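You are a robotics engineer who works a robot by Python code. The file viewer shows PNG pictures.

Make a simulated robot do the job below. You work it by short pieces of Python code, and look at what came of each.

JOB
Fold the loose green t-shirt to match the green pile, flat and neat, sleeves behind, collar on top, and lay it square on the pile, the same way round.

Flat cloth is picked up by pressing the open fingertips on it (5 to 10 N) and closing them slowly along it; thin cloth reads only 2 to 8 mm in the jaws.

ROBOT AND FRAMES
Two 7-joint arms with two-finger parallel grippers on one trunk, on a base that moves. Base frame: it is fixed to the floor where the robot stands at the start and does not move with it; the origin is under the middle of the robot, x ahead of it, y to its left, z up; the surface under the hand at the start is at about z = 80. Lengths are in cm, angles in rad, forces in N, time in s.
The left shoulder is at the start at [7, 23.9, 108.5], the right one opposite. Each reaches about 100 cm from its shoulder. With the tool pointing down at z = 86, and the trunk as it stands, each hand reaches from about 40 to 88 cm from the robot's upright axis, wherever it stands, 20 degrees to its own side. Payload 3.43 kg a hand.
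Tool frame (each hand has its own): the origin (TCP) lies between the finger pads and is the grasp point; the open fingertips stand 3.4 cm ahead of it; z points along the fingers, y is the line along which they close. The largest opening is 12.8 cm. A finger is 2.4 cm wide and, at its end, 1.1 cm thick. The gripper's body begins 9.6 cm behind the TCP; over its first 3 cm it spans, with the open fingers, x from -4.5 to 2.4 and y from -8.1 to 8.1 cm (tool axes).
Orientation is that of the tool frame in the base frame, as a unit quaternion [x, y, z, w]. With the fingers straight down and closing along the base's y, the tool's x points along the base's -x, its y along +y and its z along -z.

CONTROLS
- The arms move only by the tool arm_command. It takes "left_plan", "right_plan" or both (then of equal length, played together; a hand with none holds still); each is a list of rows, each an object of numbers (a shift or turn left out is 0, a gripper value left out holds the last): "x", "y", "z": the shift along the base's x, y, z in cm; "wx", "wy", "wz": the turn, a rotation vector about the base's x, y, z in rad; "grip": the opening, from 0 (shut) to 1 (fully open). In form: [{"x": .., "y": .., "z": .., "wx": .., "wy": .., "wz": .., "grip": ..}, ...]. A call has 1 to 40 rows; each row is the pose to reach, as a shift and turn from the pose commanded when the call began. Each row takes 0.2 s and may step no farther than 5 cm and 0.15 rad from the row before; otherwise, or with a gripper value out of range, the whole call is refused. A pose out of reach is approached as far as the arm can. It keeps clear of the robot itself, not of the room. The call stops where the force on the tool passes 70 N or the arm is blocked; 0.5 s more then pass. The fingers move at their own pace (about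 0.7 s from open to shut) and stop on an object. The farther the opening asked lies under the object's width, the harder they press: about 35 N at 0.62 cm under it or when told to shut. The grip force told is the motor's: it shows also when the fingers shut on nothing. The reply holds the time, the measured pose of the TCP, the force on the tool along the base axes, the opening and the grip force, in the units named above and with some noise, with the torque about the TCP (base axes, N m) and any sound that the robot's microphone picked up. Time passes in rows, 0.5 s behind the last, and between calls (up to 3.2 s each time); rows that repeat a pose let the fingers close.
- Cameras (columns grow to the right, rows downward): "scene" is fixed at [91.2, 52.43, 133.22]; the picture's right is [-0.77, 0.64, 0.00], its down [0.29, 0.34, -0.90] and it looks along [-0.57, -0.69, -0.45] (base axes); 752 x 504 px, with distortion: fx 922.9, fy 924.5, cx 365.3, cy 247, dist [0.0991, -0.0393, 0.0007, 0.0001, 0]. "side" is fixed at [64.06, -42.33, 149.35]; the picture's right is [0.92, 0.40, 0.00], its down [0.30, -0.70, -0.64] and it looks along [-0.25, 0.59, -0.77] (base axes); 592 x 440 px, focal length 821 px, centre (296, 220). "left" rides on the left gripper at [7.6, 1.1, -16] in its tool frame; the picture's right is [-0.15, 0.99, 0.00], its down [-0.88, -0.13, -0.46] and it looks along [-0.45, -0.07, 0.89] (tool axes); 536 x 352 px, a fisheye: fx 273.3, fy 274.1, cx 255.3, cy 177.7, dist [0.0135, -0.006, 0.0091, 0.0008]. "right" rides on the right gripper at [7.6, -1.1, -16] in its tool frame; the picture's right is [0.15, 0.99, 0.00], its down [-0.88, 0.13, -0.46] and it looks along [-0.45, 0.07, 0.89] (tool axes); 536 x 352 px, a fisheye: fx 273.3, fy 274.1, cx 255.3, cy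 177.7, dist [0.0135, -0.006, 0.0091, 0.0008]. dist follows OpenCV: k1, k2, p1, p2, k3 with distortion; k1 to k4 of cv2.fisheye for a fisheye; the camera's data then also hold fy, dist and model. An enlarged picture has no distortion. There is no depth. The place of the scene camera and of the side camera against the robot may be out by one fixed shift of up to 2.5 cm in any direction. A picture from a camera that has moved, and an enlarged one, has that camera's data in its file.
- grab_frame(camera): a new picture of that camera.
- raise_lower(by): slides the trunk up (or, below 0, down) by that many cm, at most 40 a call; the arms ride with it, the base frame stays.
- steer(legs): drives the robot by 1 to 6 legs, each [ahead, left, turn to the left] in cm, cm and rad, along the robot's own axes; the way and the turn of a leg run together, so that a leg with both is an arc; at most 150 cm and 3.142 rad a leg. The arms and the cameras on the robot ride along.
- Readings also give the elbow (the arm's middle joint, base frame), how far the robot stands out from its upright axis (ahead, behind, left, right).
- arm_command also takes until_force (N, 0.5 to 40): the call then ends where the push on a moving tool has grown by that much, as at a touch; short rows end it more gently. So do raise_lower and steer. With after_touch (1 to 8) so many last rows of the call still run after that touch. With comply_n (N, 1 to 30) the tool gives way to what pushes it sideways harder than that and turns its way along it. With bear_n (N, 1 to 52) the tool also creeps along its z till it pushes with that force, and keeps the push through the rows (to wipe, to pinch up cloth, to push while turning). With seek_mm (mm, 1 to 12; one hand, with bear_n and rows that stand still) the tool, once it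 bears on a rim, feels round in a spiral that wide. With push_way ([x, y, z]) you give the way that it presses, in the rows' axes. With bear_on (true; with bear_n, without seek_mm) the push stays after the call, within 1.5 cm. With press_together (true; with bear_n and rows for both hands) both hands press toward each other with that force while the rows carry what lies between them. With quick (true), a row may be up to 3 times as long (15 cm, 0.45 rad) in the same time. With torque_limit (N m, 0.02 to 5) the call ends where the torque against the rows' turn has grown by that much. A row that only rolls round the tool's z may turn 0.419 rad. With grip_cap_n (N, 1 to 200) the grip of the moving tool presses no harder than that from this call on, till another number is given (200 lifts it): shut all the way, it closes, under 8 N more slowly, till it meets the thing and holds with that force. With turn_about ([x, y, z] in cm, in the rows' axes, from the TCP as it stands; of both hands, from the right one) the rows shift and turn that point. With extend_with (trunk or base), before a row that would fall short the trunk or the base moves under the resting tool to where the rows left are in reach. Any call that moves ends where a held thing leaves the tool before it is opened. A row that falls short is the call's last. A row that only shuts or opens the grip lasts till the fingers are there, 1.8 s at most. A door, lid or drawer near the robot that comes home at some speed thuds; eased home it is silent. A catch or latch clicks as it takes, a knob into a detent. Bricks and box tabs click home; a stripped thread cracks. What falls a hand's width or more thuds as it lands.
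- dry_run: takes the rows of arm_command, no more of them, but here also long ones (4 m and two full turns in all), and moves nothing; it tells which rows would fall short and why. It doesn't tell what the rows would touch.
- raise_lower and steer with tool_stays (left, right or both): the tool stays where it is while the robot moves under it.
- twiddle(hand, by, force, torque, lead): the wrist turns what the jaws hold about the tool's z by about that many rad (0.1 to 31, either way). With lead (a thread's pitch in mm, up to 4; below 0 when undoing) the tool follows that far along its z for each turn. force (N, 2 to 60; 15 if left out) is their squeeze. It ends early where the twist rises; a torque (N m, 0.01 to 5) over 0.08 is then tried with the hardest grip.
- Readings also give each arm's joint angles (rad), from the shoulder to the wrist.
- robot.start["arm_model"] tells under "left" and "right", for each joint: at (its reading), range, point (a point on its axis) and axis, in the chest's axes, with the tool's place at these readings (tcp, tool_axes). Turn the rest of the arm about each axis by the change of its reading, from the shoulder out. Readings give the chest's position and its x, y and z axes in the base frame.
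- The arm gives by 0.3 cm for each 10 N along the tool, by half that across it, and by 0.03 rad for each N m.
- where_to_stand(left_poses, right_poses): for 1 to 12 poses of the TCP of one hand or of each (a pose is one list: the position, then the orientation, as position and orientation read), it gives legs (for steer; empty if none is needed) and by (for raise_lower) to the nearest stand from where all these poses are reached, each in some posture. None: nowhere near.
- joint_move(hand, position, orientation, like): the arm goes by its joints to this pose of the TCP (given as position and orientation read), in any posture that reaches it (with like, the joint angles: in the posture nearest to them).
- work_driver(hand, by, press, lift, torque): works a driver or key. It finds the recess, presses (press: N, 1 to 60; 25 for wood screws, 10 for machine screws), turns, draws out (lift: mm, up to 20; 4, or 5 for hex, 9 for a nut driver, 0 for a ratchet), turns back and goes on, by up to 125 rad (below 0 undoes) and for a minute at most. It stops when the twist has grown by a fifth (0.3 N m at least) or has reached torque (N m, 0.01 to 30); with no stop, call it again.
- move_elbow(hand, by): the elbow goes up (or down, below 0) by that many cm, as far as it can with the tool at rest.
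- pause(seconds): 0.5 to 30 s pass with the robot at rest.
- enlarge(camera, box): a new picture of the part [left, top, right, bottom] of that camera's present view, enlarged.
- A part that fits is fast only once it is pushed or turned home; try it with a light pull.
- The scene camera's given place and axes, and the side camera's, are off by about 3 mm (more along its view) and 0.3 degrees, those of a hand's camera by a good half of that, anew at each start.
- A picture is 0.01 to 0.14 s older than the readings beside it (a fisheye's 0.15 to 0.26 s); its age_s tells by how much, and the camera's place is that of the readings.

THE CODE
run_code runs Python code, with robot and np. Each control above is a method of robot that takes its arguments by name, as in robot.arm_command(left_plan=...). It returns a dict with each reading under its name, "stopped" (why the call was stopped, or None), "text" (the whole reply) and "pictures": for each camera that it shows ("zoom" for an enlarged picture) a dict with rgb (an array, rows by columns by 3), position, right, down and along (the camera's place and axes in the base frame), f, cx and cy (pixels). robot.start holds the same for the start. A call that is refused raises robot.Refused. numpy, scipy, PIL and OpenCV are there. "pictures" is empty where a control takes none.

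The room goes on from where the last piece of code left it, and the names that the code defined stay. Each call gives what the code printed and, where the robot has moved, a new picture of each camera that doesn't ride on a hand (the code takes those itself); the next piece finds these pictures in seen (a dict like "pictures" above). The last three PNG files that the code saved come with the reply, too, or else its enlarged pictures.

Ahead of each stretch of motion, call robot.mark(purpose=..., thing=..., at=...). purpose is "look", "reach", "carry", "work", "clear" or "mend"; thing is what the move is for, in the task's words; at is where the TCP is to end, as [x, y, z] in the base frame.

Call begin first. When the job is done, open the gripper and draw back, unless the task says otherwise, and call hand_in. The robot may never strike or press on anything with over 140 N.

Request:
begin()

```text
The code runs in /workdir/runs/start0.
clock: 0.0
left_position: [62.73, 29.47, 110.64]
left_orientation: [0.0, 1.0, 0.0, -0.001]
left_wrist_force: [0.0, 0.0, 0.0]
left_torque: [0.0, 0.0, 0.0]
left_finger_gap: 12.8
left_gripper_force: 0.0
left_joint angles: [2.225, 0.696, -1.936, 1.475, -1.093, 1.696, -2.424]
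left_elbow: [35.3, 49.1, 128.8]
right_position: [48.06, -20.46, 112.38]
right_orientation: [0.0, 1.0, 0.0, 0.0]
right_wrist_force: [0.0, 0.0, 0.0]
right_torque: [0.0, 0.0, 0.0]
right_finger_gap: 12.8
right_gripper_force: 0.0
right_joint angles: [2.255, 0.742, -1.686, 1.939, -0.977, 1.714, -1.93]
right_elbow: [33.4, -50.5, 129.5]
trunk travel left (down, up): [-56.5, 37.5]
robot x, y, heading: [0.07, -0.11, -0.002]
stands out: [68.0, 30.0, 58.0, 58.0]
chest position: [0.42, 0.01, 108.42]
chest axes: [[1.0, 0.0, -0.0039], [0.0, 1.0, -0.0001], [0.0039, 0.0001, 1.0]]
at 0 s; pictures: scene, side
```

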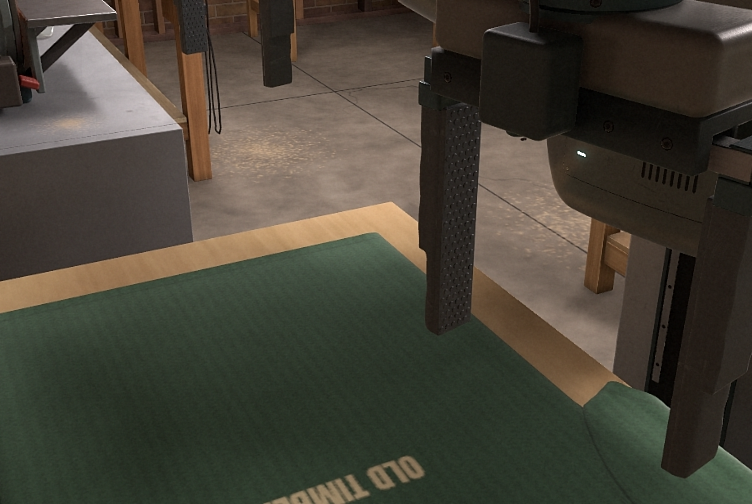

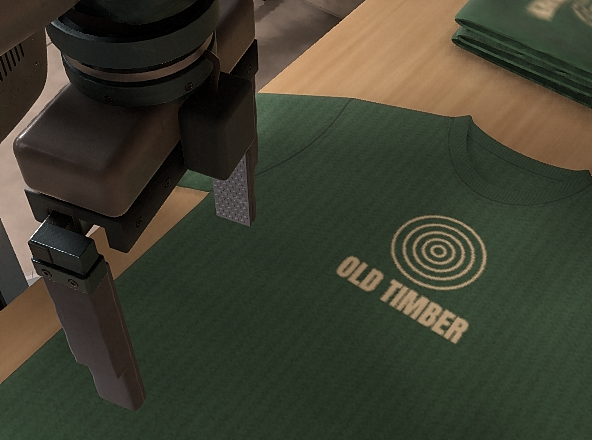

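```python
from PIL import Image
import cv2, os, json
print(robot.start.keys())
def save(p,name):
    Image.fromarray(p['rgb']).save(name)
P={}
for c in ['left','right']:
    r=robot.grab_frame(camera=c)
    print(r['text'])
    p=r['pictures'][c]; P[c]=p
    print({k:v for k,v in p.items() if k!='rgb'})
    Image.fromarray(p['rgb']).resize((1072,704),Image.LANCZOS).save(c+'.png')
for c in ['scene','side']:
    p=robot.start['pictures'][c];P[c]=p
    print({k:v for k,v in p.items() if k!='rgb'})
print(robot.start['arm_model'])
```

```text
dict_keys(['stopped', 'text', 'clock', 'left_position', 'left_orientation', 'left_wrist_force', 'left_torque', 'left_finger_gap', 'left_gripper_force', 'left_joint angles', 'left_elbow', 'right_position', 'right_orientation', 'right_wrist_force', 'right_torque', 'right_finger_gap', 'right_gripper_force', 'right_joint angles', 'right_elbow', 'trunk travel left (down, up)', 'robot x, y, heading', 'stands out', 'chest position', 'chest axes', 'pictures', 'arm_model'])
taken
{'position': array([ 55.08,  30.56, 126.68]), 'right': array([ 1.460e-01,  9.893e-01, -4.000e-04]), 'down': array([ 0.8816, -0.13  ,  0.4538]), 'along': array([ 0.4489, -0.0666, -0.8912]), 'f': 273.3, 'cx': 255.3, 'cy': 177.7, 'fy': 274.1, 'dist': array([ 0.0135, -0.006 ,  0.0091,  0.0008]), 'model': 'fisheye', 'age_s': 0.231}
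taken
{'position': array([ 40.46, -21.56, 128.37]), 'right': array([-1.466e-01,  9.892e-01,  8.000e-04]), 'down': array([0.881 , 0.1302, 0.4548]), 'along': array([ 0.4497,  0.0674, -0.8906]), 'f': 273.3, 'cx': 255.3, 'cy': 177.7, 'fy': 274.1, 'dist': array([ 0.0135, -0.006 ,  0.0091,  0.0008]), 'model': 'fisheye', 'age_s': 0.187}
{'position': array([ 91.2 ,  52.43, 133.22]), 'right': array([-0.7671,  0.6415,  0.    ]), 'down': array([ 0.286 ,  0.342 , -0.8951]), 'along': array([-0.5743, -0.6867, -0.4458]), 'f': 922.9, 'cx': 365.3, 'cy': 247.0, 'fy': 924.5, 'dist': array([ 0.0991, -0.0393,  0.0007,  0.0001,  0.    ]), 'model': 'radial', 'age_s': 0.04}
{'position': array([ 64.06, -42.33, 149.35]), 'right': array([0.9182, 0.396 , 0.    ]), 'down': array([ 0.3031, -0.7027, -0.6437]), 'along': array([-0.2549,  0.5911, -0.7653]), 'f': 821.1, 'cx': 296.0, 'cy': 220.0, 'age_s': 0.032}
{'left': {'at': [2.22617, 0.69621, -1.9354, 1.47445, -1.09293, 1.69681, -2.42461], 'range': [[-1.15192, 2.96706], [-0.40143, 2.56563], [-2.56563, 2.56563], [0.03491, 2.51327], [-2.86234, 2.86234], [-2.00713, 2.00713], [-3.00197, 3.00197]], 'point': [[6.58, 16.32, 0.06], [6.58, 23.93, 0.06], [14.37, 32.17, 6.11], [34.82, 49.06, 20.48], [44.62, 44.35, 23.38], [61.72, 29.43, 26.35], [61.75, 29.43, 20.85]], 'axis': [[0.0, -1.0, -0.0001], [-0.6125, -0.0001, 0.7905], [-0.6065, -0.6413, -0.47], [0.3915, 0.2737, -0.8785], [-0.7472, 0.6518, -0.1299], [0.657, 0.7539, 0.0042], [-0.006, -0.0003, 1.0]], 'slides': [False, False, False, False, False, False, False], 'tcp': [61.86, 29.44, 2.75], 'tool_axes': [[-1.0, -0.0002, -0.006], [-0.0002, 1.0, 0.0003], [0.006, 0.0003, -1.0]]}, 'right': {'at': [2.25427, 0.74159, -1.68529, 1.93871, -0.97791, 1.71461, -1.92981], 'range': [[-1.15192, 2.96706], [-0.40143, 2.56563],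 [-2.56563, 2.56563], [0.03491, 2.51327], [-2.86234, 2.86234], [-2.00713, 2.00713], [-3.00197, 3.00197]], 'point': [[6.58, -16.34, 0.06], [6.58, -23.96, 0.06], [13.9, -32.64, 6.07], [32.92, -50.51, 21.2], [39.08, -41.73, 24.6], [47.02, -20.52, 27.96], [47.05, -20.51, 22.46]], 'axis': [[0.0, -1.0, -0.0001], [0.6346, 0.0001, -0.7729], [0.5699, -0.6755, 0.4678], [-0.5707, 0.0842, 0.8168], [0.3466, 0.9265, 0.1467], [-0.9363, 0.3512, -0.0062], [0.0071, 0.0011, -1.0]], 'slides': [False, False, False, False, False, False, False], 'tcp': [47.18, -20.49, 4.36], 'tool_axes': [[-1.0, -0.0002, -0.0071], [-0.0002, 1.0, 0.0011], [0.0071, 0.0011, -1.0]]}}
at 0 s; pictures: left.png, right.png
```

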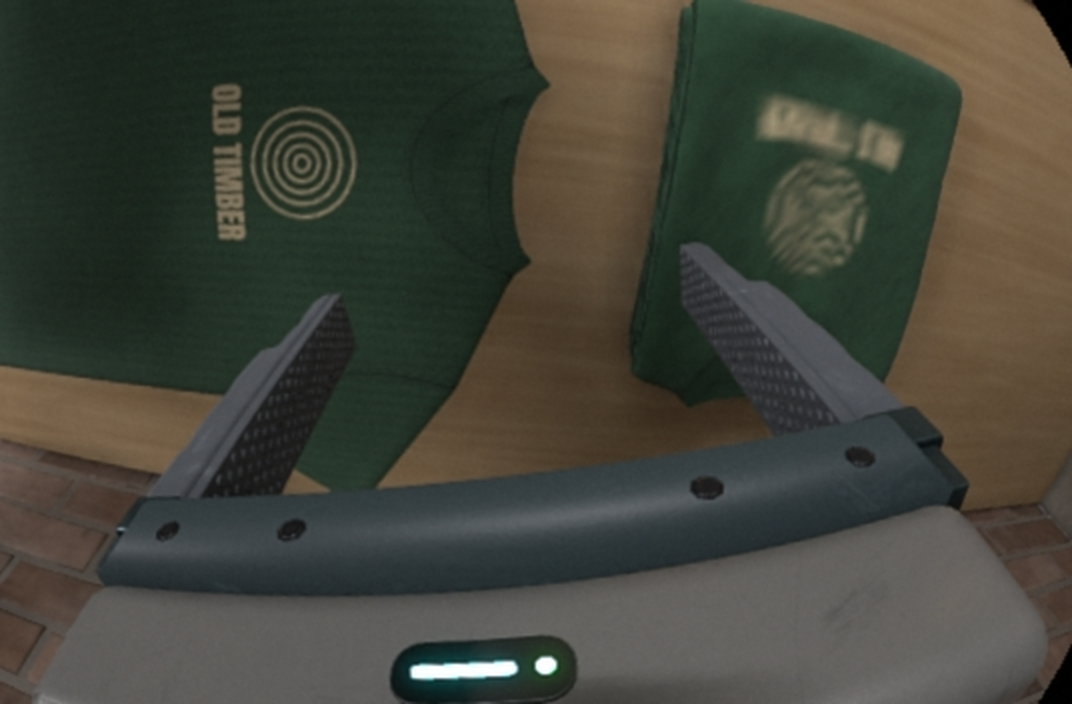

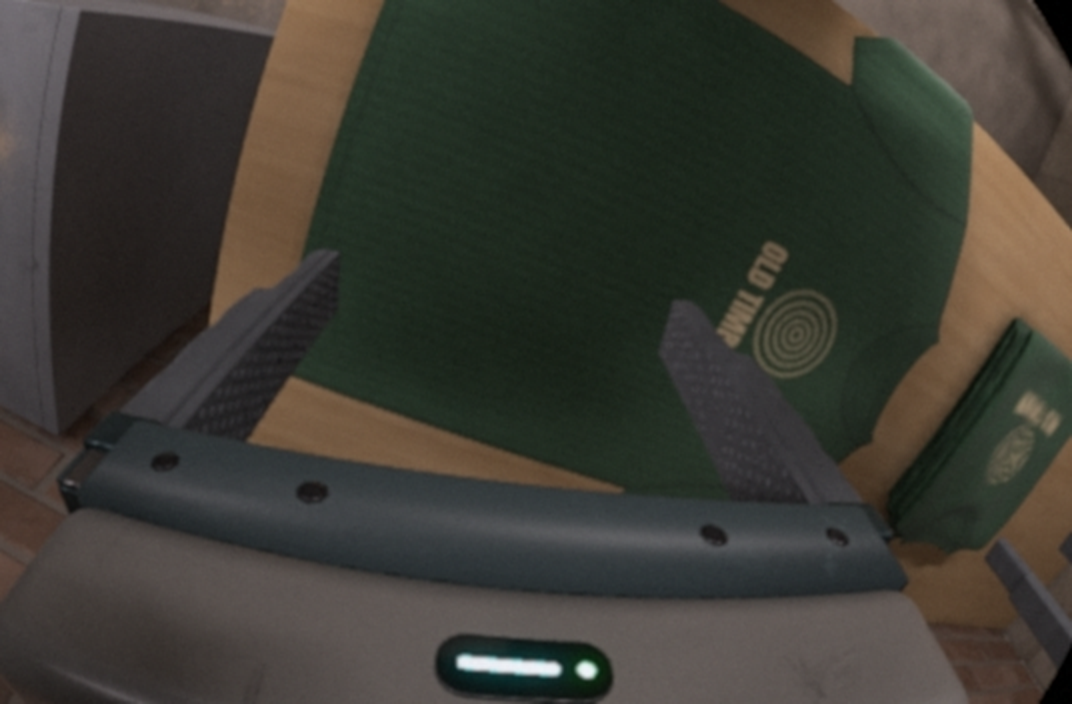

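```python
def project(p,X):
    X=np.asarray(X,float); d=X-p['position']
    x=d@p['right']; y=d@p['down']; z=d@p['along']
    fx=p['f']; fy=p.get('fy',fx); m=p.get('model')
    if m=='fisheye':
        r=np.hypot(x,y); th=np.arctan2(r,z); k=p['dist']
        td=th*(1+k[0]*th**2+k[1]*th**4+k[2]*th**6+k[3]*th**8)
        s=td/np.maximum(r,1e-9)
        u=p['cx']+fx*x*s; v=p['cy']+fy*y*s
        ok=th<1.3
    else:
        ok=z>1
        zz=np.where(ok,z,1); a=x/zz;b=y/zz
        if m=='radial':
            k=p['dist']; r2=a*a+b*b
            ok=ok&(r2<0.6)
            rad=1+k[0]*r2+k[1]*r2**2+k[4]*r2**3
            a,b=a*rad+2*k[2]*a*b+k[3]*(r2+2*a*a), b*rad+k[2]*(r2+2*b*b)+2*k[3]*a*b
        u=p['cx']+fx*a; v=p['cy']+fy*b
    return np.where(ok,u,-1e4),np.where(ok,v,-1e4)
def ray(p,u,v):
    fx=p['f']; fy=p.get('fy',fx); m=p.get('model')
    a=(u-p['cx'])/fx; b=(v-p['cy'])/fy
    if m=='fisheye':
        td=np.hypot(a,b); th=td;k=p['dist']
        for i in range(30): th=td/(1+k[0]*th**2+k[1]*th**4+k[2]*th**6+k[3]*th**8)
        s=np.sin(th)/max(td,1e-9); d=np.array([a*s,b*s,np.cos(th)])
    elif m=='radial':
        q=cv2.undistortPoints(np.array([[[a,b]]],float),np.eye(3),np.array(p['dist']))[0,0]; d=np.array([q[0],q[1],1])
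    else: d=np.array([a,b,1])
    w=d[0]*p['right']+d[1]*p['down']+d[2]*p['along']
    return w/np.linalg.norm(w)
def hit(p,u,v,z=80):
    w=ray(p,u,v); return p['position']+w*(z-p['position'][2])/w[2]
def tri(obs):
    A=np.zeros((3,3));b=np.zeros(3)
    for p,u,v in obs:
        w=ray(p,u,v);M=np.eye(3)-np.outer(w,w);A+=M;b+=M@p['position']
    X=np.linalg.solve(A,b)
    res=[np.linalg.norm((np.eye(3)-np.outer(ray(p,u,v),ray(p,u,v)))@(X-p['position'])) for p,u,v in obs]
    return X,res
def ortho(p,z=80,xr=(10,110),yr=(-65,85),s=8,grid=True,gain=1.3,step=10):
    # top-down: up=+x, left=+y
    ys=yr[1]-np.arange(int((yr[1]-yr[0])*s))/s; xs=xr[1]-np.arange(int((xr[1]-xr[0])*s))/s
    Y,X=np.meshgrid(ys,xs); W=np.stack([X,Y,np.full_like(X,z)],-1)
    u,v=project(p,W)
    im=cv2.remap(p['rgb'],u.astype(np.float32),v.astype(np.float32),cv2.INTER_CUBIC)
    im=np.clip(im.astype(float)*gain,0,255).astype(np.uint8)
    if grid:
        ov=im.copy()
        for x in range(int(np.ceil(xr[0]/step))*step,int(xr[1])+1,step):
            r=int(round((xr[1]-x)*s)); cv2.line(ov,(0,r),(im.shape[1],r),(255,255,255),1)
        for y in range(int(np.ceil(yr[0]/step))*step,int(yr[1])+1,step):
            c=int(round((yr[1]-y)*s)); cv2.line(ov,(c,0),(c,im.shape[0]),(255,255,255),1)
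        im=cv2.addWeighted(ov,0.25,im,0.75,0)
        for x in range(int(np.ceil(xr[0]/step))*step,int(xr[1])+1,step):
            cv2.putText(im,str(x),(2,int((xr[1]-x)*s)-2),0,0.45,(255,255,0),1)
        for y in range(int(np.ceil(yr[0]/step))*step,int(yr[1])+1,step):
            cv2.putText(im,str(y),(int((yr[1]-y)*s)+2,12),0,0.45,(255,255,0),1)
    return im
Image.fromarray(ortho(P['left'])).save('a.png')
Image.fromarray(ortho(P['right'])).save('b.png')
a=ortho(P['side']);b=ortho(P['scene'])
Image.fromarray(np.vstack([a,b])).save('c.png')
```

```text
at 0 s; pictures: a.png, b.png, c.png
```

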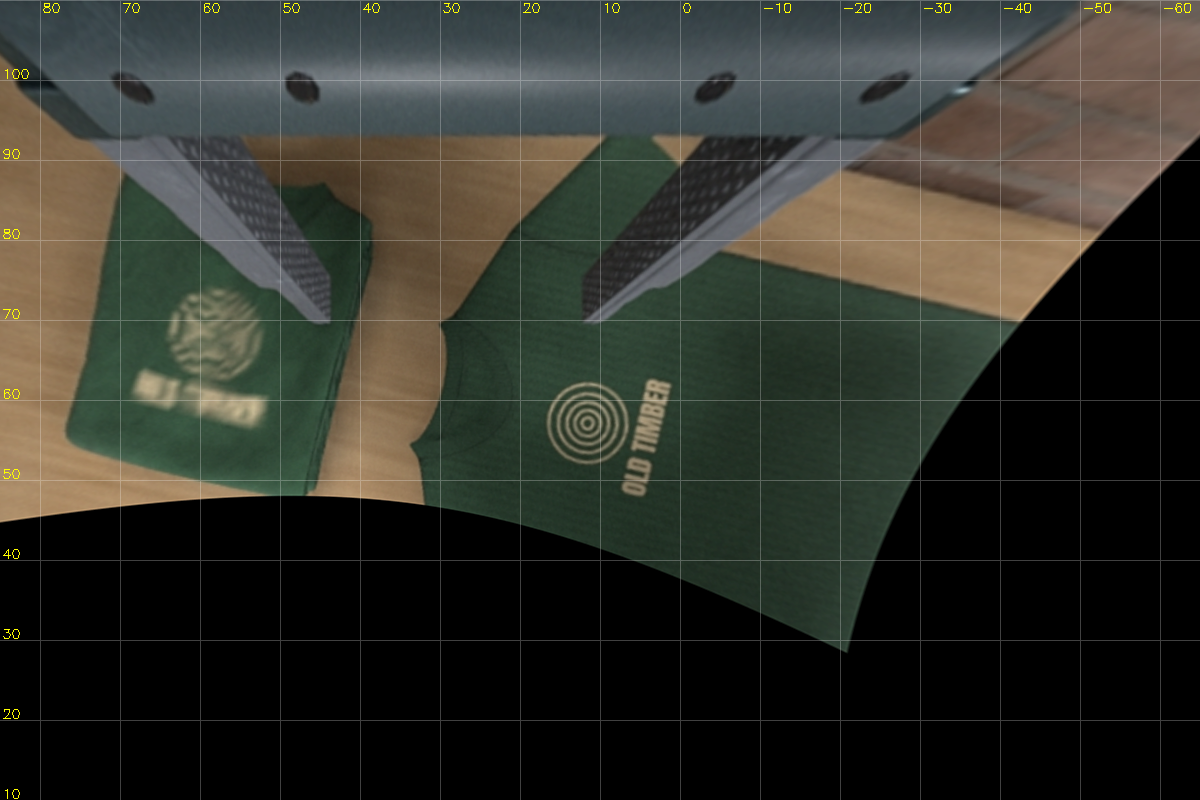

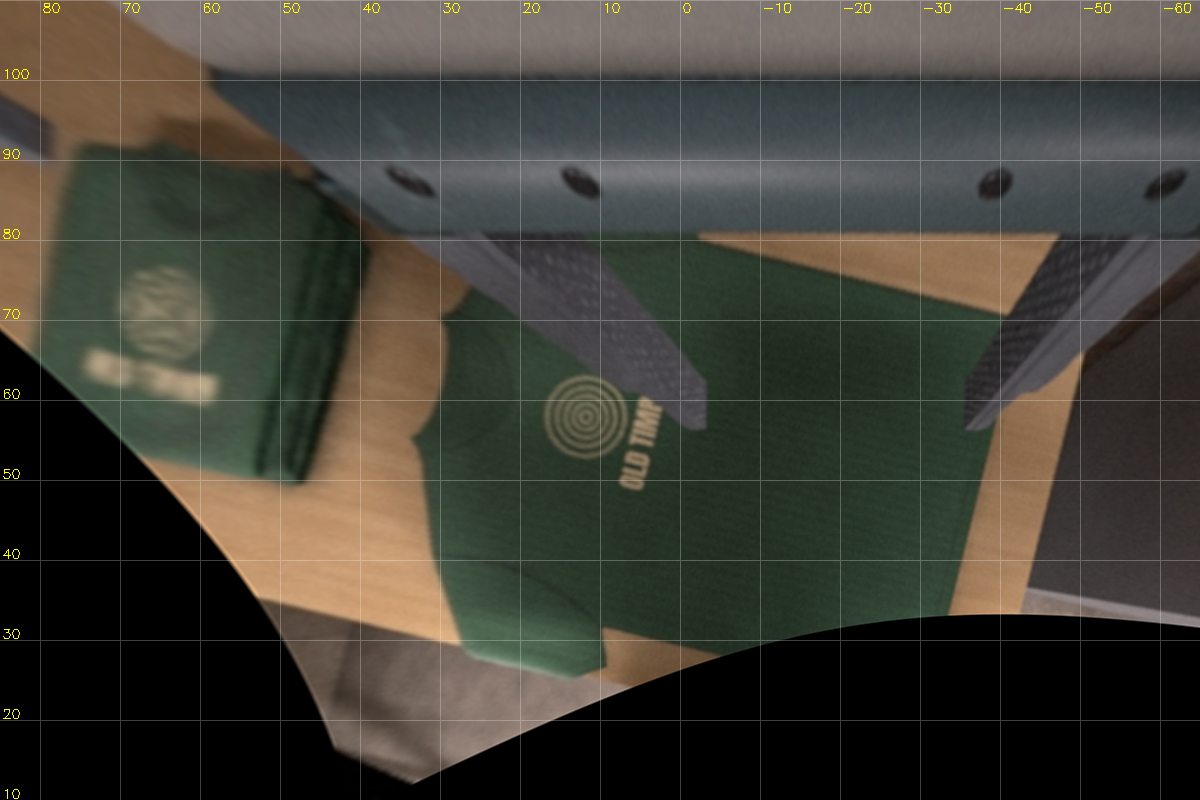

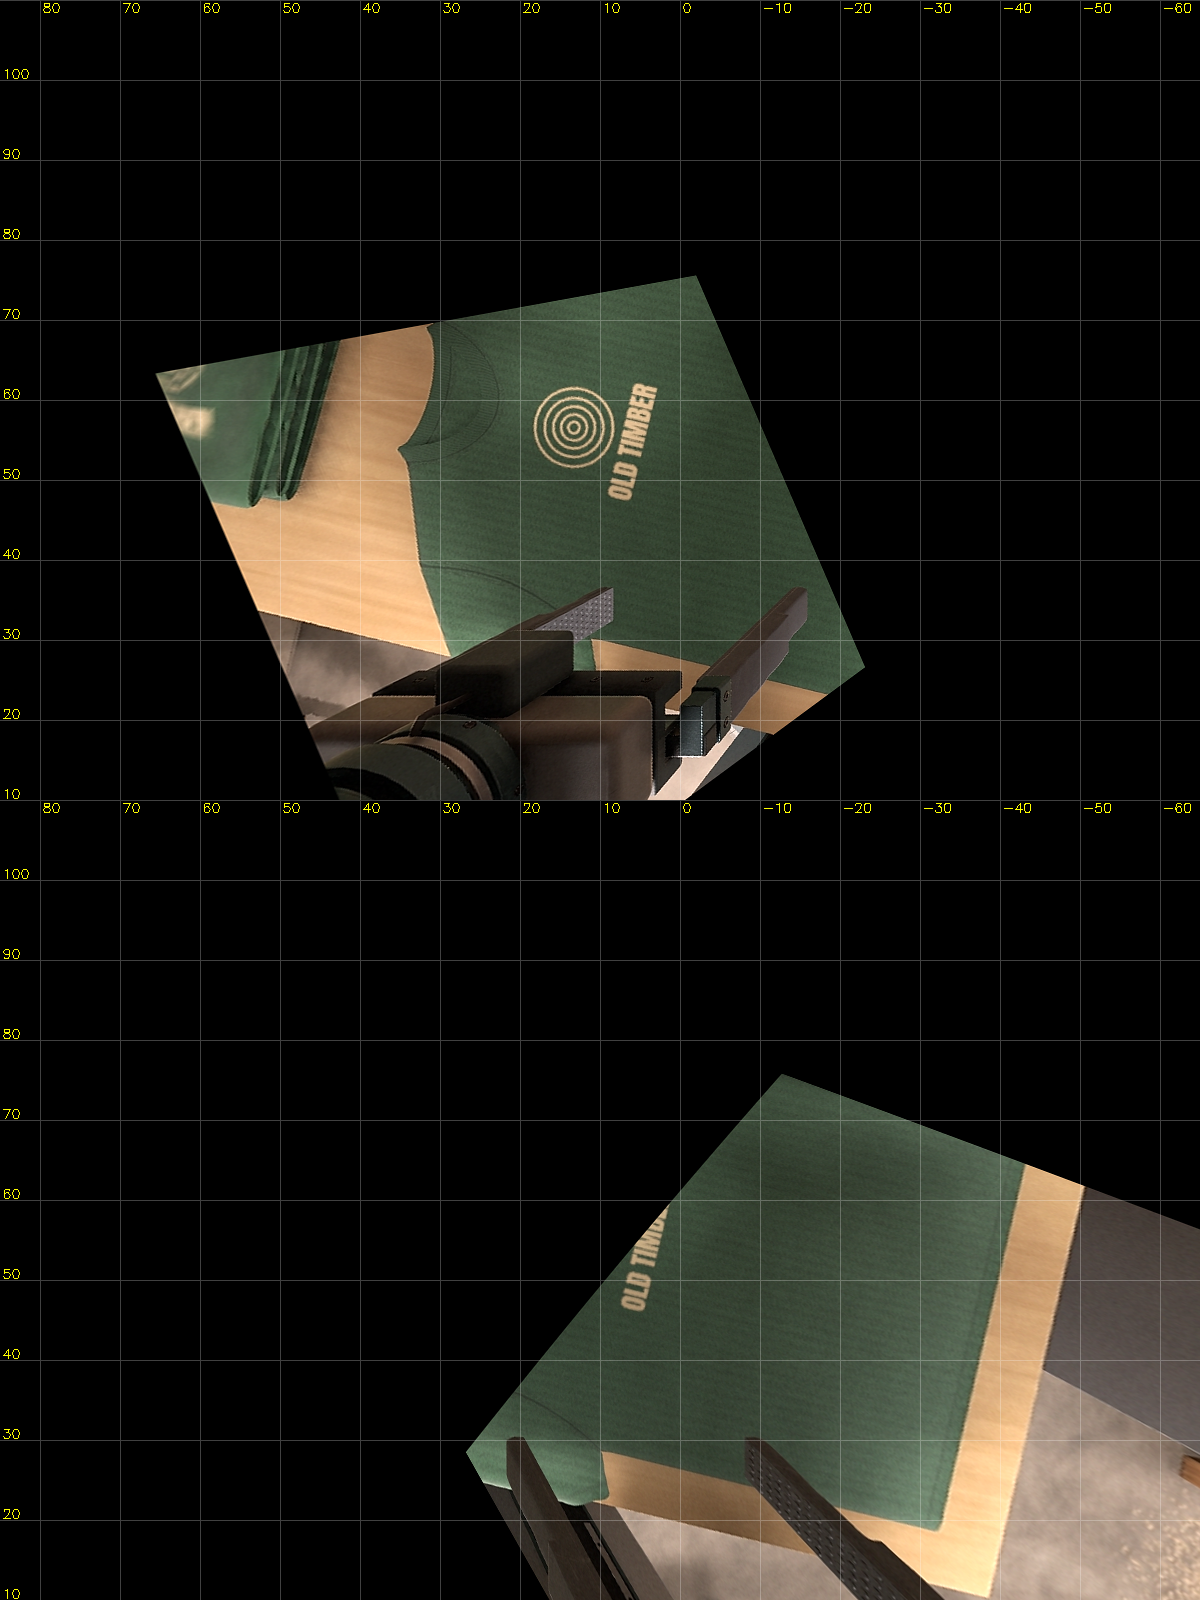

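```python
Z={}
def zoom(c,box,name=None):
    r=robot.enlarge(camera=c,box=box); p=r['pictures']['zoom']
    if name: save(p,name)
    return p
Z['s1']=zoom('side',[420,0,592,130],'a.png')
Z['s2']=zoom('side',[420,100,592,230],'b.png')
Z['l1']=zoom('left',[290,0,510,230],'c.png')
for k,p in Z.items(): print(k,p['rgb'].shape,{k:v for k,v in p.items() if k!='rgb'})
```

```text
s1 (440, 592, 3) {'position': array([ 64.06, -42.33, 149.35]), 'right': array([0.9182, 0.396 , 0.    ]), 'down': array([ 0.3031, -0.7027, -0.6437]), 'along': array([-0.2549,  0.5911, -0.7653]), 'f': 2778.9, 'cx': -409.8, 'cy': 744.6, 'age_s': 0.032}
s2 (440, 592, 3) {'position': array([ 64.06, -42.33, 149.35]), 'right': array([0.9182, 0.396 , 0.    ]), 'down': array([ 0.3031, -0.7027, -0.6437]), 'along': array([-0.2549,  0.5911, -0.7653]), 'f': 2778.9, 'cx': -409.8, 'cy': 406.2, 'age_s': 0.032}
l1 (536, 536, 3) {'position': array([ 55.08,  30.56, 126.68]), 'right': array([ 1.460e-01,  9.893e-01, -4.000e-04]), 'down': array([ 0.8816, -0.13  ,  0.4538]), 'along': array([ 0.4489, -0.0666, -0.8912]), 'f': 355.2, 'cx': -46.2, 'cy': 421.6, 'age_s': 0.231}
at 0 s; pictures: a.png, b.png, c.png
```

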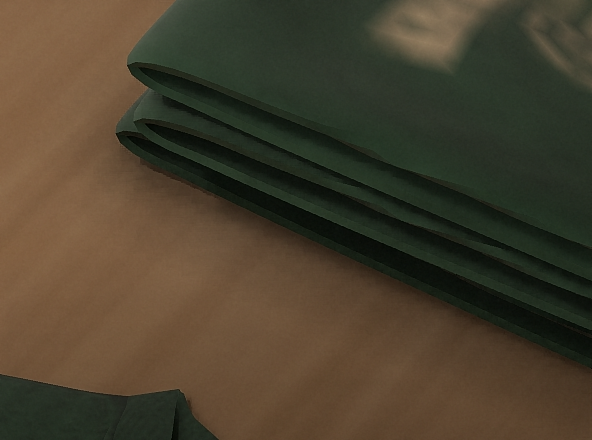

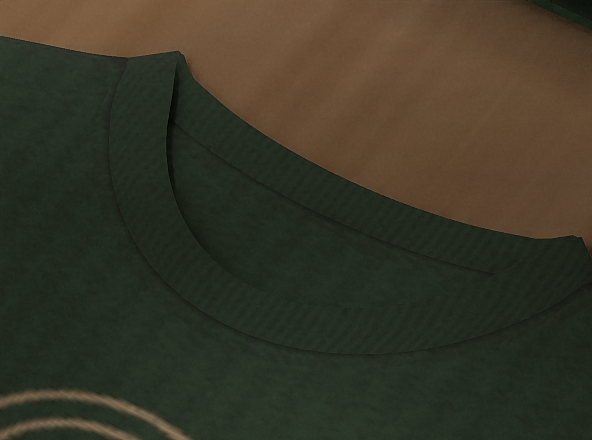

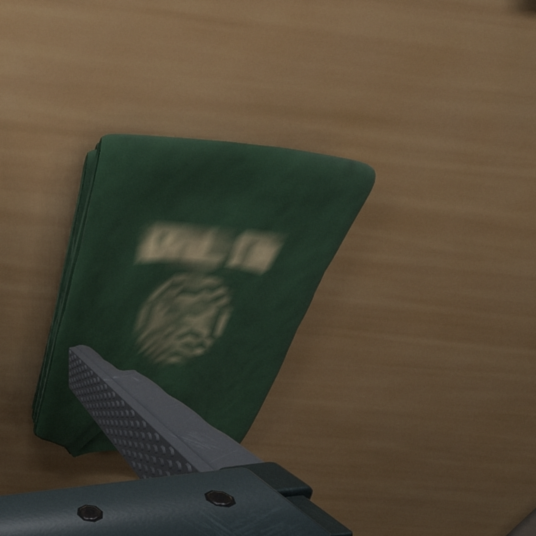

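```python
Z['c1']=zoom('scene',[300,190,450,290],'a.png')
Z['c2']=zoom('scene',[552,360,752,504],'b.png')
Z['r1']=zoom('right',[400,120,536,300],'c.png')
```

```text
at 0 s; pictures: a.png, b.png, c.png
```

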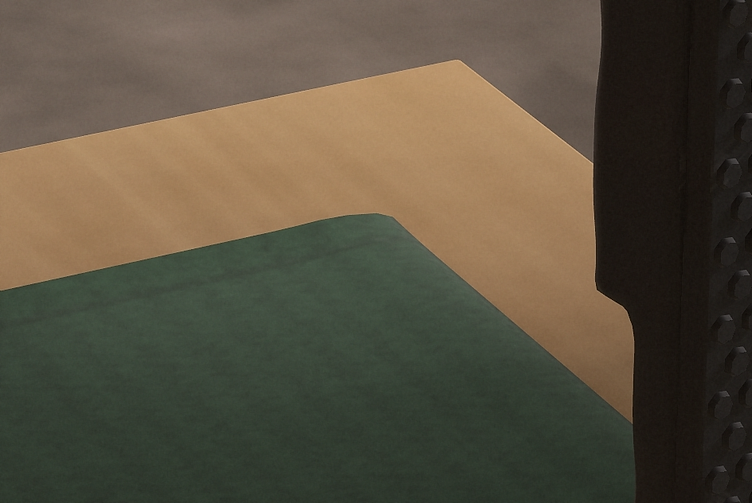

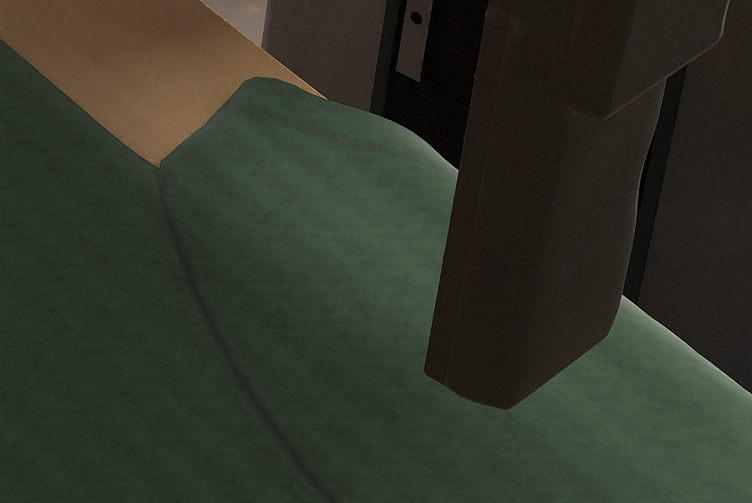

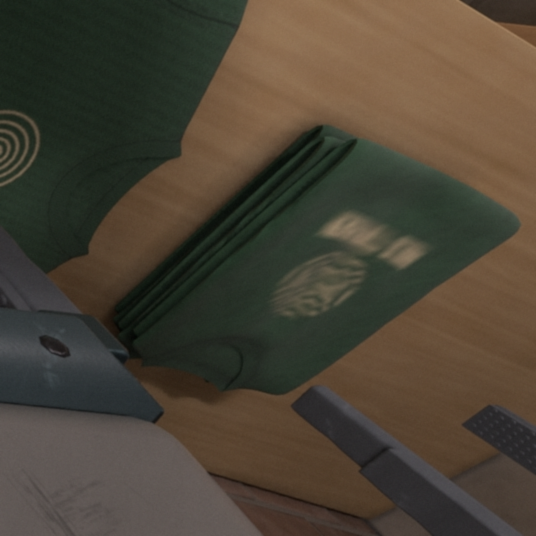

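```python
Z['lw']=zoom('left',[0,0,536,352],'a.png')
Z['rw']=zoom('right',[0,0,536,352],'b.png')
Z['r2']=zoom('right',[380,0,536,130],'c.png')
for k in ['lw','rw','r2']: p=Z[k];print(k,p['rgb'].shape,{k:v for k,v in p.items() if k!='rgb'})
```

```text
lw (536, 536, 3) {'position': array([ 55.08,  30.56, 126.68]), 'right': array([ 1.460e-01,  9.893e-01, -4.000e-04]), 'down': array([ 0.8816, -0.13  ,  0.4538]), 'along': array([ 0.4489, -0.0666, -0.8912]), 'f': 124.9, 'cx': 267.8, 'cy': 267.8, 'age_s': 0.231}
rw (536, 536, 3) {'position': array([ 40.46, -21.56, 128.37]), 'right': array([-1.466e-01,  9.892e-01,  8.000e-04]), 'down': array([0.881 , 0.1302, 0.4548]), 'along': array([ 0.4497,  0.0674, -0.8906]), 'f': 124.9, 'cx': 267.8, 'cy': 267.8, 'age_s': 0.187}
r2 (536, 536, 3) {'position': array([ 40.46, -21.56, 128.37]), 'right': array([-1.466e-01,  9.892e-01,  8.000e-04]), 'down': array([0.881 , 0.1302, 0.4548]), 'along': array([ 0.4497,  0.0674, -0.8906]), 'f': 274.1, 'cx': -51.9, 'cy': 587.5, 'age_s': 0.187}
at 0 s; pictures: a.png, b.png, c.png
```

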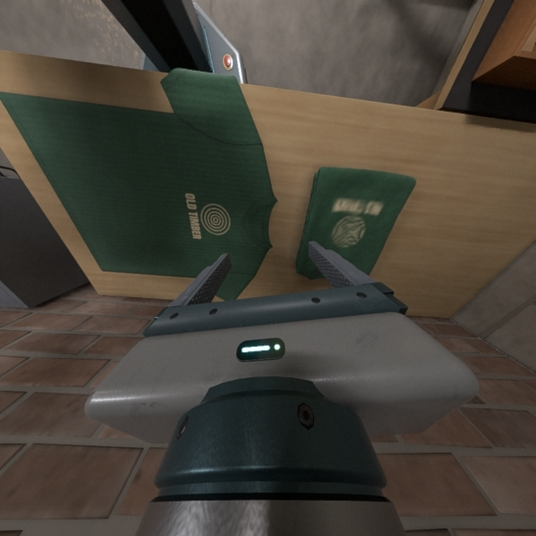

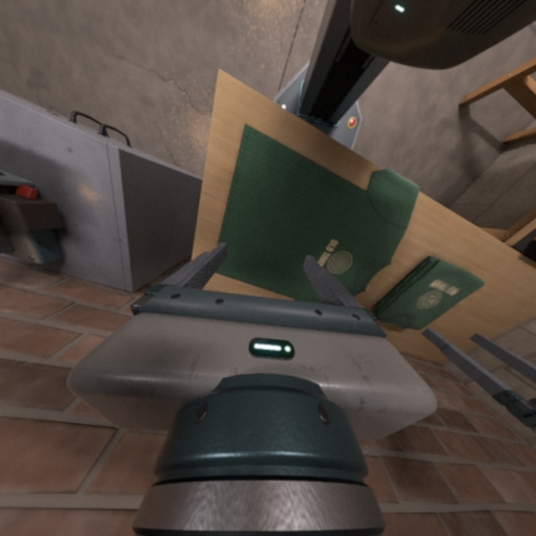

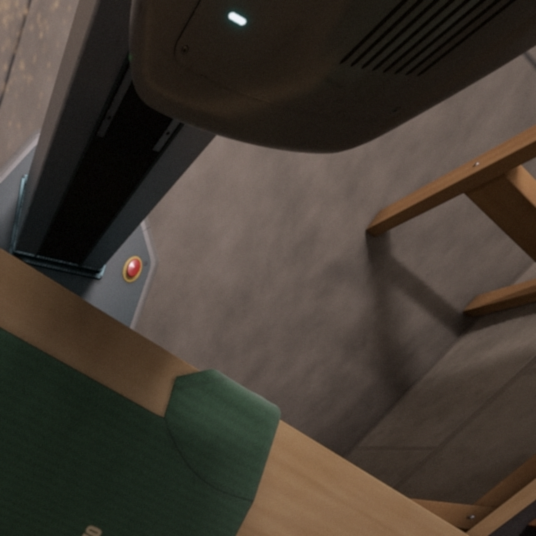

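```python
TH=np.radians(13.2)
def setTH(t):
    global TH,EU,EV
    TH=t; EU=np.array([np.cos(t),-np.sin(t),0]); EV=np.array([np.sin(t),np.cos(t),0])
setTH(TH)
EZ=np.array([0,0,1.])
def W(u,v,z): return np.multiply.outer(u,EU)+np.multiply.outer(v,EV)+np.multiply.outer(z,EZ)
def T(X): X=np.asarray(X,float); return np.stack([X@EU,X@EV,X[...,2]],-1)
def orthoT(ps,z=80,ur=(10,100),vr=(-45,100),s=8,grid=True,gain=1.4,step=10,alpha=0.25):
    if isinstance(ps,dict): ps=[ps]
    vs=vr[1]-np.arange(int((vr[1]-vr[0])*s))/s; us=ur[1]-np.arange(int((ur[1]-ur[0])*s))/s
    V,U=np.meshgrid(vs,us); X=W(U,V,np.full_like(U,z))
    im=np.zeros(U.shape+(3,),np.uint8)
    for p in ps:
        u,v=project(p,X); h,w=p['rgb'].shape[:2]
        m=(u>=1)&(u<=w-2)&(v>=1)&(v<=h-2)
        t=cv2.remap(p['rgb'],u.astype(np.float32),v.astype(np.float32),cv2.INTER_CUBIC)
        im[m]=t[m]
    im=np.clip(im.astype(float)*gain,0,255).astype(np.uint8)
    if grid:
        ov=im.copy()
        xs=range(int(np.ceil(ur[0]/step))*step,int(ur[1])+1,step); ys=range(int(np.ceil(vr[0]/step))*step,int(vr[1])+1,step)
        for x in xs:
            r=int(round((ur[1]-x)*s)); cv2.line(ov,(0,r),(im.shape[1],r),(255,255,255),1)
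        for y in ys:
            c=int(round((vr[1]-y)*s)); cv2.line(ov,(c,0),(c,im.shape[0]),(255,255,255),1)
        im=cv2.addWeighted(ov,alpha,im,1-alpha,0)
        for x in xs: cv2.putText(im,str(x),(2,int((ur[1]-x)*s)-2),0,0.45,(255,255,0),1)
        for y in ys: cv2.putText(im,str(y),(int((vr[1]-y)*s)+2,12),0,0.45,(255,255,0),1)
    return im
def sv(im,n): Image.fromarray(im).save(n)
def tiles(c):
    out=[zoom(c,[0,0,536,352])]
    for b in [[0,0,200,200],[336,0,536,200],[0,120,200,320],[336,120,536,320],[100,0,300,200],[236,0,436,200],[100,90,300,290],[236,90,436,290]]:
        out.append(zoom(c,b))
    return out
L0=tiles('left');R0=tiles('right')
sv(orthoT(L0),'a.png'); sv(orthoT(R0),'b.png')
sv(np.vstack([orthoT(L0[0],z=0,ur=(-80,60),vr=(-100,180),s=3,step=20),orthoT(R0[0],z=0,ur=(-80,60),vr=(-100,180),s=3,step=20)]),'c.png')
```

```text
at 0 s; pictures: a.png, b.png, c.png
```

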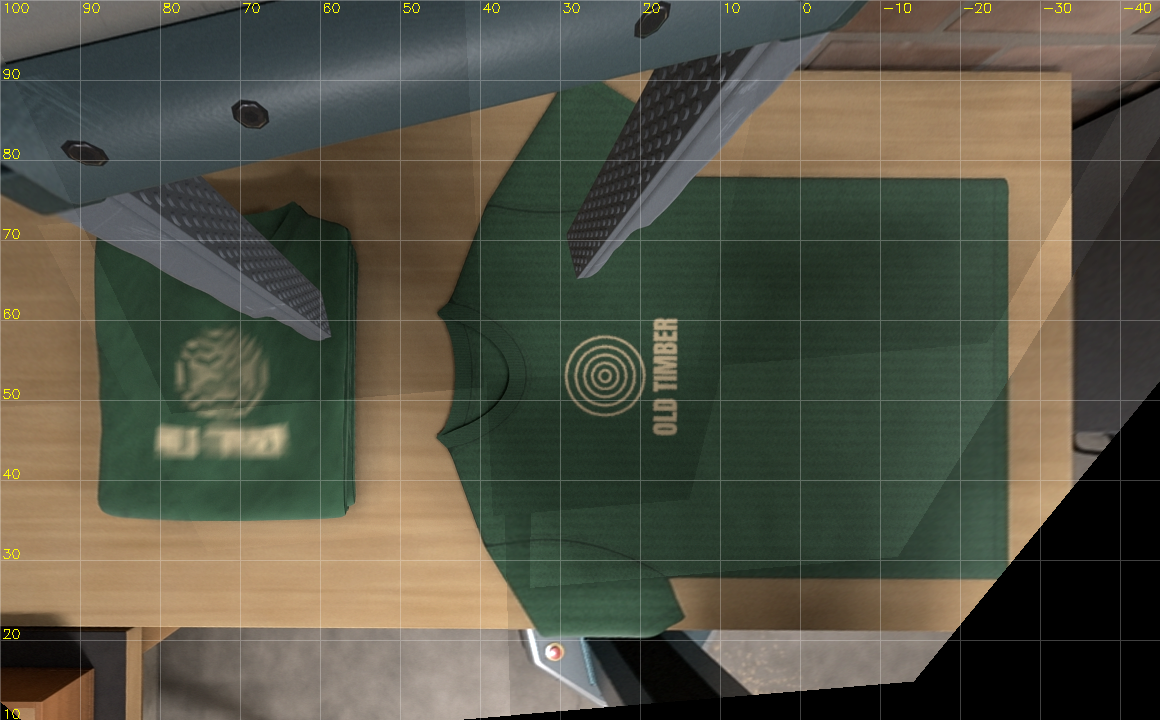

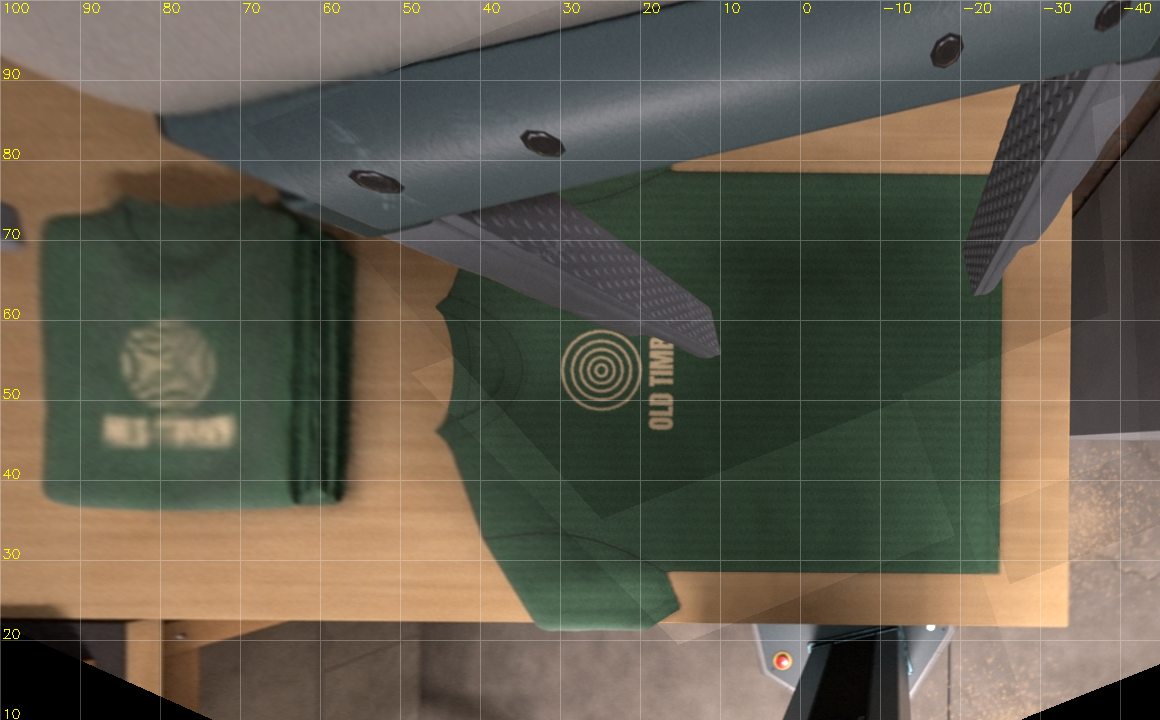

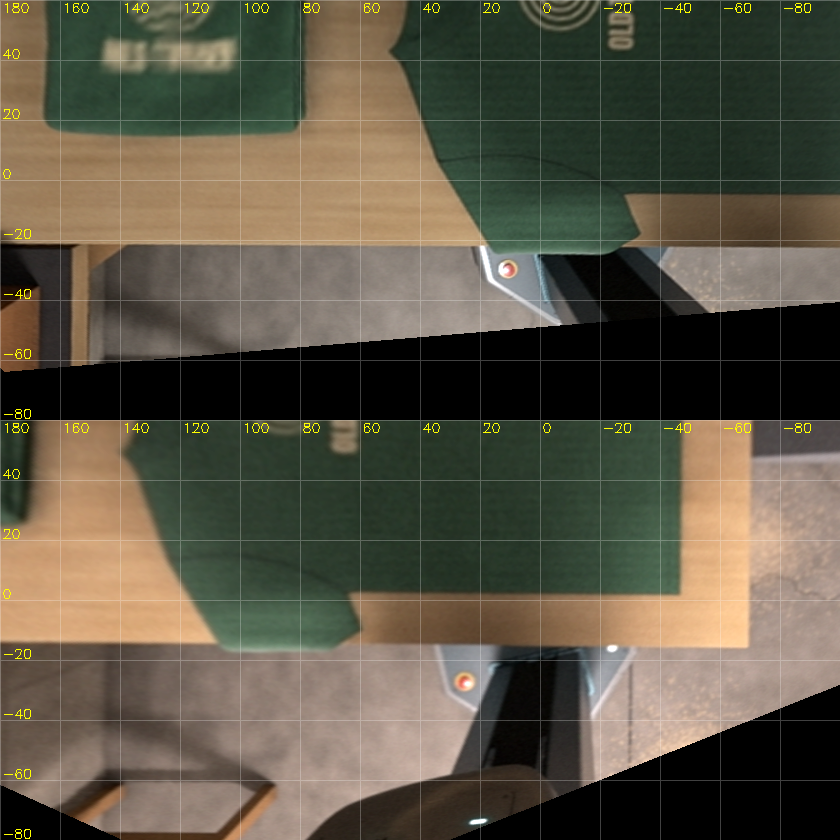

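```python
setTH(np.radians(13.5))
a=zoom('right',[400,200,536,352]); b=zoom('left',[400,0,536,140]); c=zoom('right',[0,0,140,200])
print(project(a,P['scene']['position']))
d=zoom('left',[400,200,536,352]); print(project(d,P['scene']['position']))
sv(np.vstack([np.hstack([a['rgb'],b['rgb']]),np.hstack([c['rgb'],d['rgb']])]),'a.png')
try:
    e=zoom('right',[480,280,600,400]); print(project(e,P['scene']['position'])); save(e,'b.png')
except Exception as ex: print(ex)
```

```text
(array(706.79201401), array(604.4208903))
(array(762.47878237), array(910.36082436))
600 is not a number from 0 to 536
at 0 s; pictures: a.png
```

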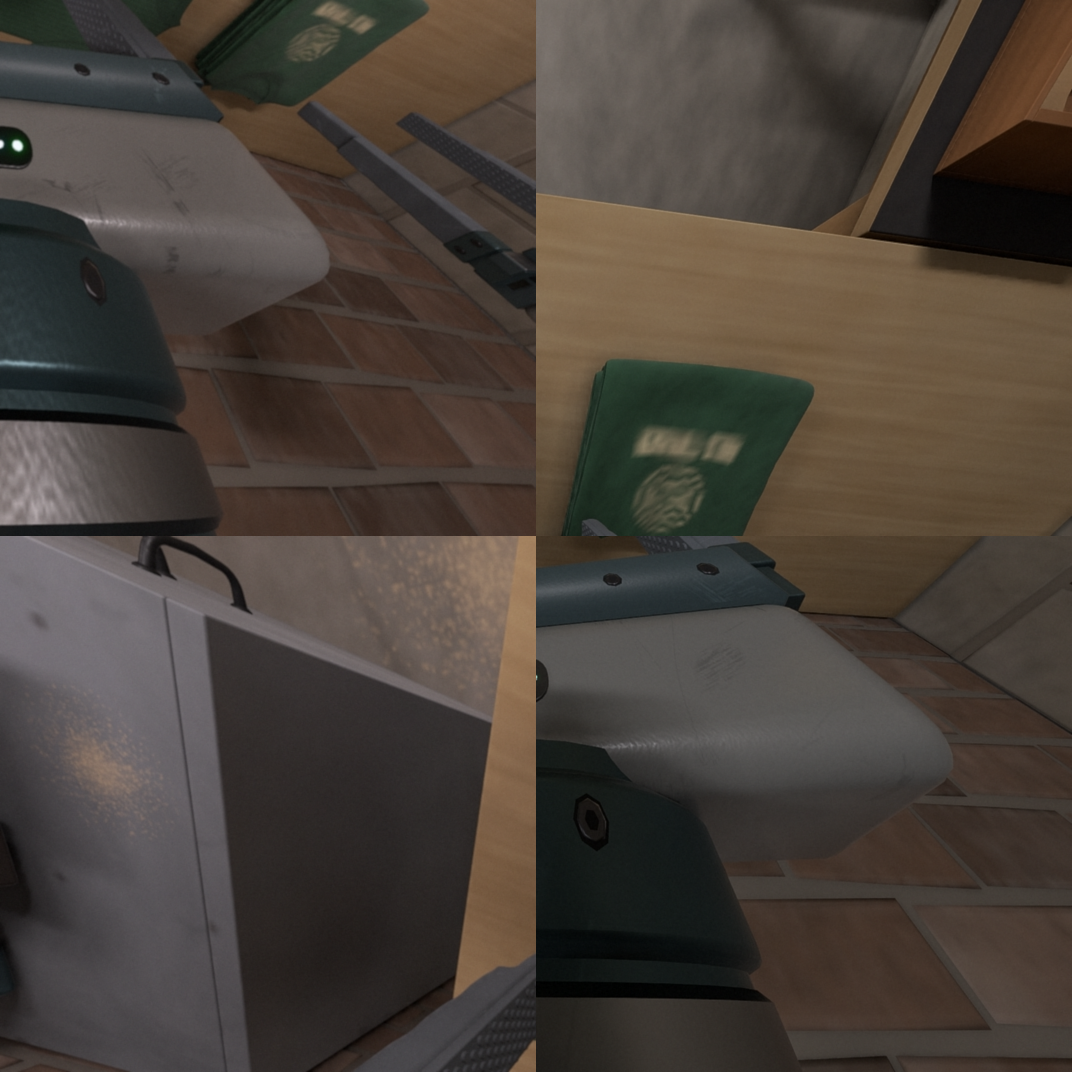

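```python
from scipy.spatial.transform import Rotation as Rot, Slerp
np.set_printoptions(precision=2,suppress=True,linewidth=150)
R0m=Rot.from_quat([0,1,0,0])
S={'r':robot.start}
def ori(yaw,tu=0,tv=0):
    # yaw in table axes (deg); tu/tv: lean of the hand's body toward +u / +v (deg)
    return Rot.from_rotvec(EV*np.radians(tu)-EU*np.radians(tv))*Rot.from_rotvec(EZ*(np.radians(yaw)-TH))*R0m
def cur(h):
    r=S['r']; return np.array(r[h+'_position'],float),Rot.from_quat(r[h+'_orientation'])
def tip(h):
    p,R=cur(h); return T(p+R.apply([0,0,3.4]))
def report(r):
    S['r']=r
    print('t',r['clock'],'stopped',r['stopped'])
    for h in ['left','right']:
        p,R=cur(h); f=np.array(r[h+'_wrist_force'])
        print(h,'tip',tip(h),'z',T(R.apply([0,0,1.])),'x',T(R.apply([1.,0,0])),'F',T(f),'gap',r[h+'_finger_gap'],'gf',r[h+'_gripper_force'],'\n    q',np.array(r[h+'_joint angles']),'elb',T(r[h+'_elbow']))
    if 'robot x, y, heading' in r:
        b=r['robot x, y, heading']; print('base',T([b[0],b[1],0])[:2],np.degrees(b[2]+TH).round(1),'chest z',r['chest position'][2])
def tcp_of(t,R): return W(*t)-R.apply([0,0,3.4])
def rows(h,tips,Rs,grips=None):
    p0,Ro=cur(h); out=[]
    for i,(t,R) in enumerate(zip(tips,Rs)):
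        d=tcp_of(t,R)-p0; w=(R*Ro.inv()).as_rotvec()
        row=dict(x=float(d[0]),y=float(d[1]),z=float(d[2]),wx=float(w[0]),wy=float(w[1]),wz=float(w[2]))
        if grips is not None and grips[i] is not None: row['grip']=float(np.clip(grips[i]/12.8,0,1))
        out.append(row)
    return out
def ease(n,a=0.25):
    t=(np.arange(1,n+1))/n; vm=1/(1-a)
    return np.where(t<a,vm*t*t/(2*a),np.where(t>1-a,1-vm*(1-t)**2/(2*a),vm*(t-a/2)))
def mark(purpose,thing,t): robot.mark(purpose=purpose,thing=thing,at=[float(x) for x in W(t[0],t[1],t[2]+3.4)])
tgt=W(-1,8,0)[:2]-np.array([0.07,-0.11]); turn=-TH+0.002
c,s=np.cos(-turn/2),np.sin(-turn/2); leg=[c*tgt[0]-s*tgt[1],s*tgt[0]+c*tgt[1],turn]
print(leg)
mark('reach','loose green t-shirt, far fold line',(67.3,39,80))
r=robot.steer(legs=[[float(x) for x in leg]]); print(r['text']); report(r)
L1=tiles('left');R1=tiles('right')
sv(orthoT(L1,z=80.3),'a.png'); sv(orthoT(R1,z=80.3),'b.png')
```

```text
[np.float64(-0.12705002178782177), np.float64(8.16322609715356), np.float64(-0.23361944901923448)]
clock: 1.7
left_position: [68.68, 22.59, 110.62]
left_orientation: [0.116, 0.993, 0.0, -0.002]
left_wrist_force: [0.0, 0.1, 0.1]
left_torque: [-0.01, 0.02, -0.01]
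left_finger_gap: 12.8
left_gripper_force: 0.0
left_joint angles: [2.225, 0.696, -1.936, 1.473, -1.093, 1.698, -2.424]
left_elbow: [46.5, 47.9, 128.8]
right_position: [42.9, -22.62, 112.41]
right_orientation: [0.116, 0.993, 0.0, -0.001]
right_wrist_force: [0.0, 1.2, 0.2]
right_torque: [-0.21, -0.03, 0.0]
right_finger_gap: 12.8
right_gripper_force: 0.1
right_joint angles: [2.255, 0.742, -1.686, 1.937, -0.977, 1.716, -1.93]
right_elbow: [21.7, -48.5, 129.5]
trunk travel left (down, up): [-56.5, 37.5]
robot x, y, heading: [0.69, 8.33, -0.234]
stands out: [68.0, 30.0, 58.0, 58.0]
chest position: [1.27, 8.27, 108.42]
chest axes: [[0.9731, -0.2303, -0.004], [0.2303, 0.9731, -0.0005], [0.004, -0.0004, 1.0]]
t 1.7 stopped None
left tip [ 61.5   38.   107.22] z [-0. -0. -1.] x [-1. -0.  0.] F [-0.02  0.1   0.1 ] gap 12.8 gf 0.0 
    q [ 2.23  0.7  -1.94  1.47 -1.09  1.7  -2.42] elb [ 34.03  57.43 128.8 ]
right tip [ 46.99 -11.98 109.01] z [-0. -0. -1.] x [-1. -0.  0.] F [-0.28  1.17  0.2 ] gap 12.8 gf 0.1 
    q [ 2.25  0.74 -1.69  1.94 -0.98  1.72 -1.93] elb [ 32.42 -42.09 129.5 ]
base [-1.27  8.26] 0.1 chest z 108.42
at 2 s; pictures: scene, side, a.png, b.png
```

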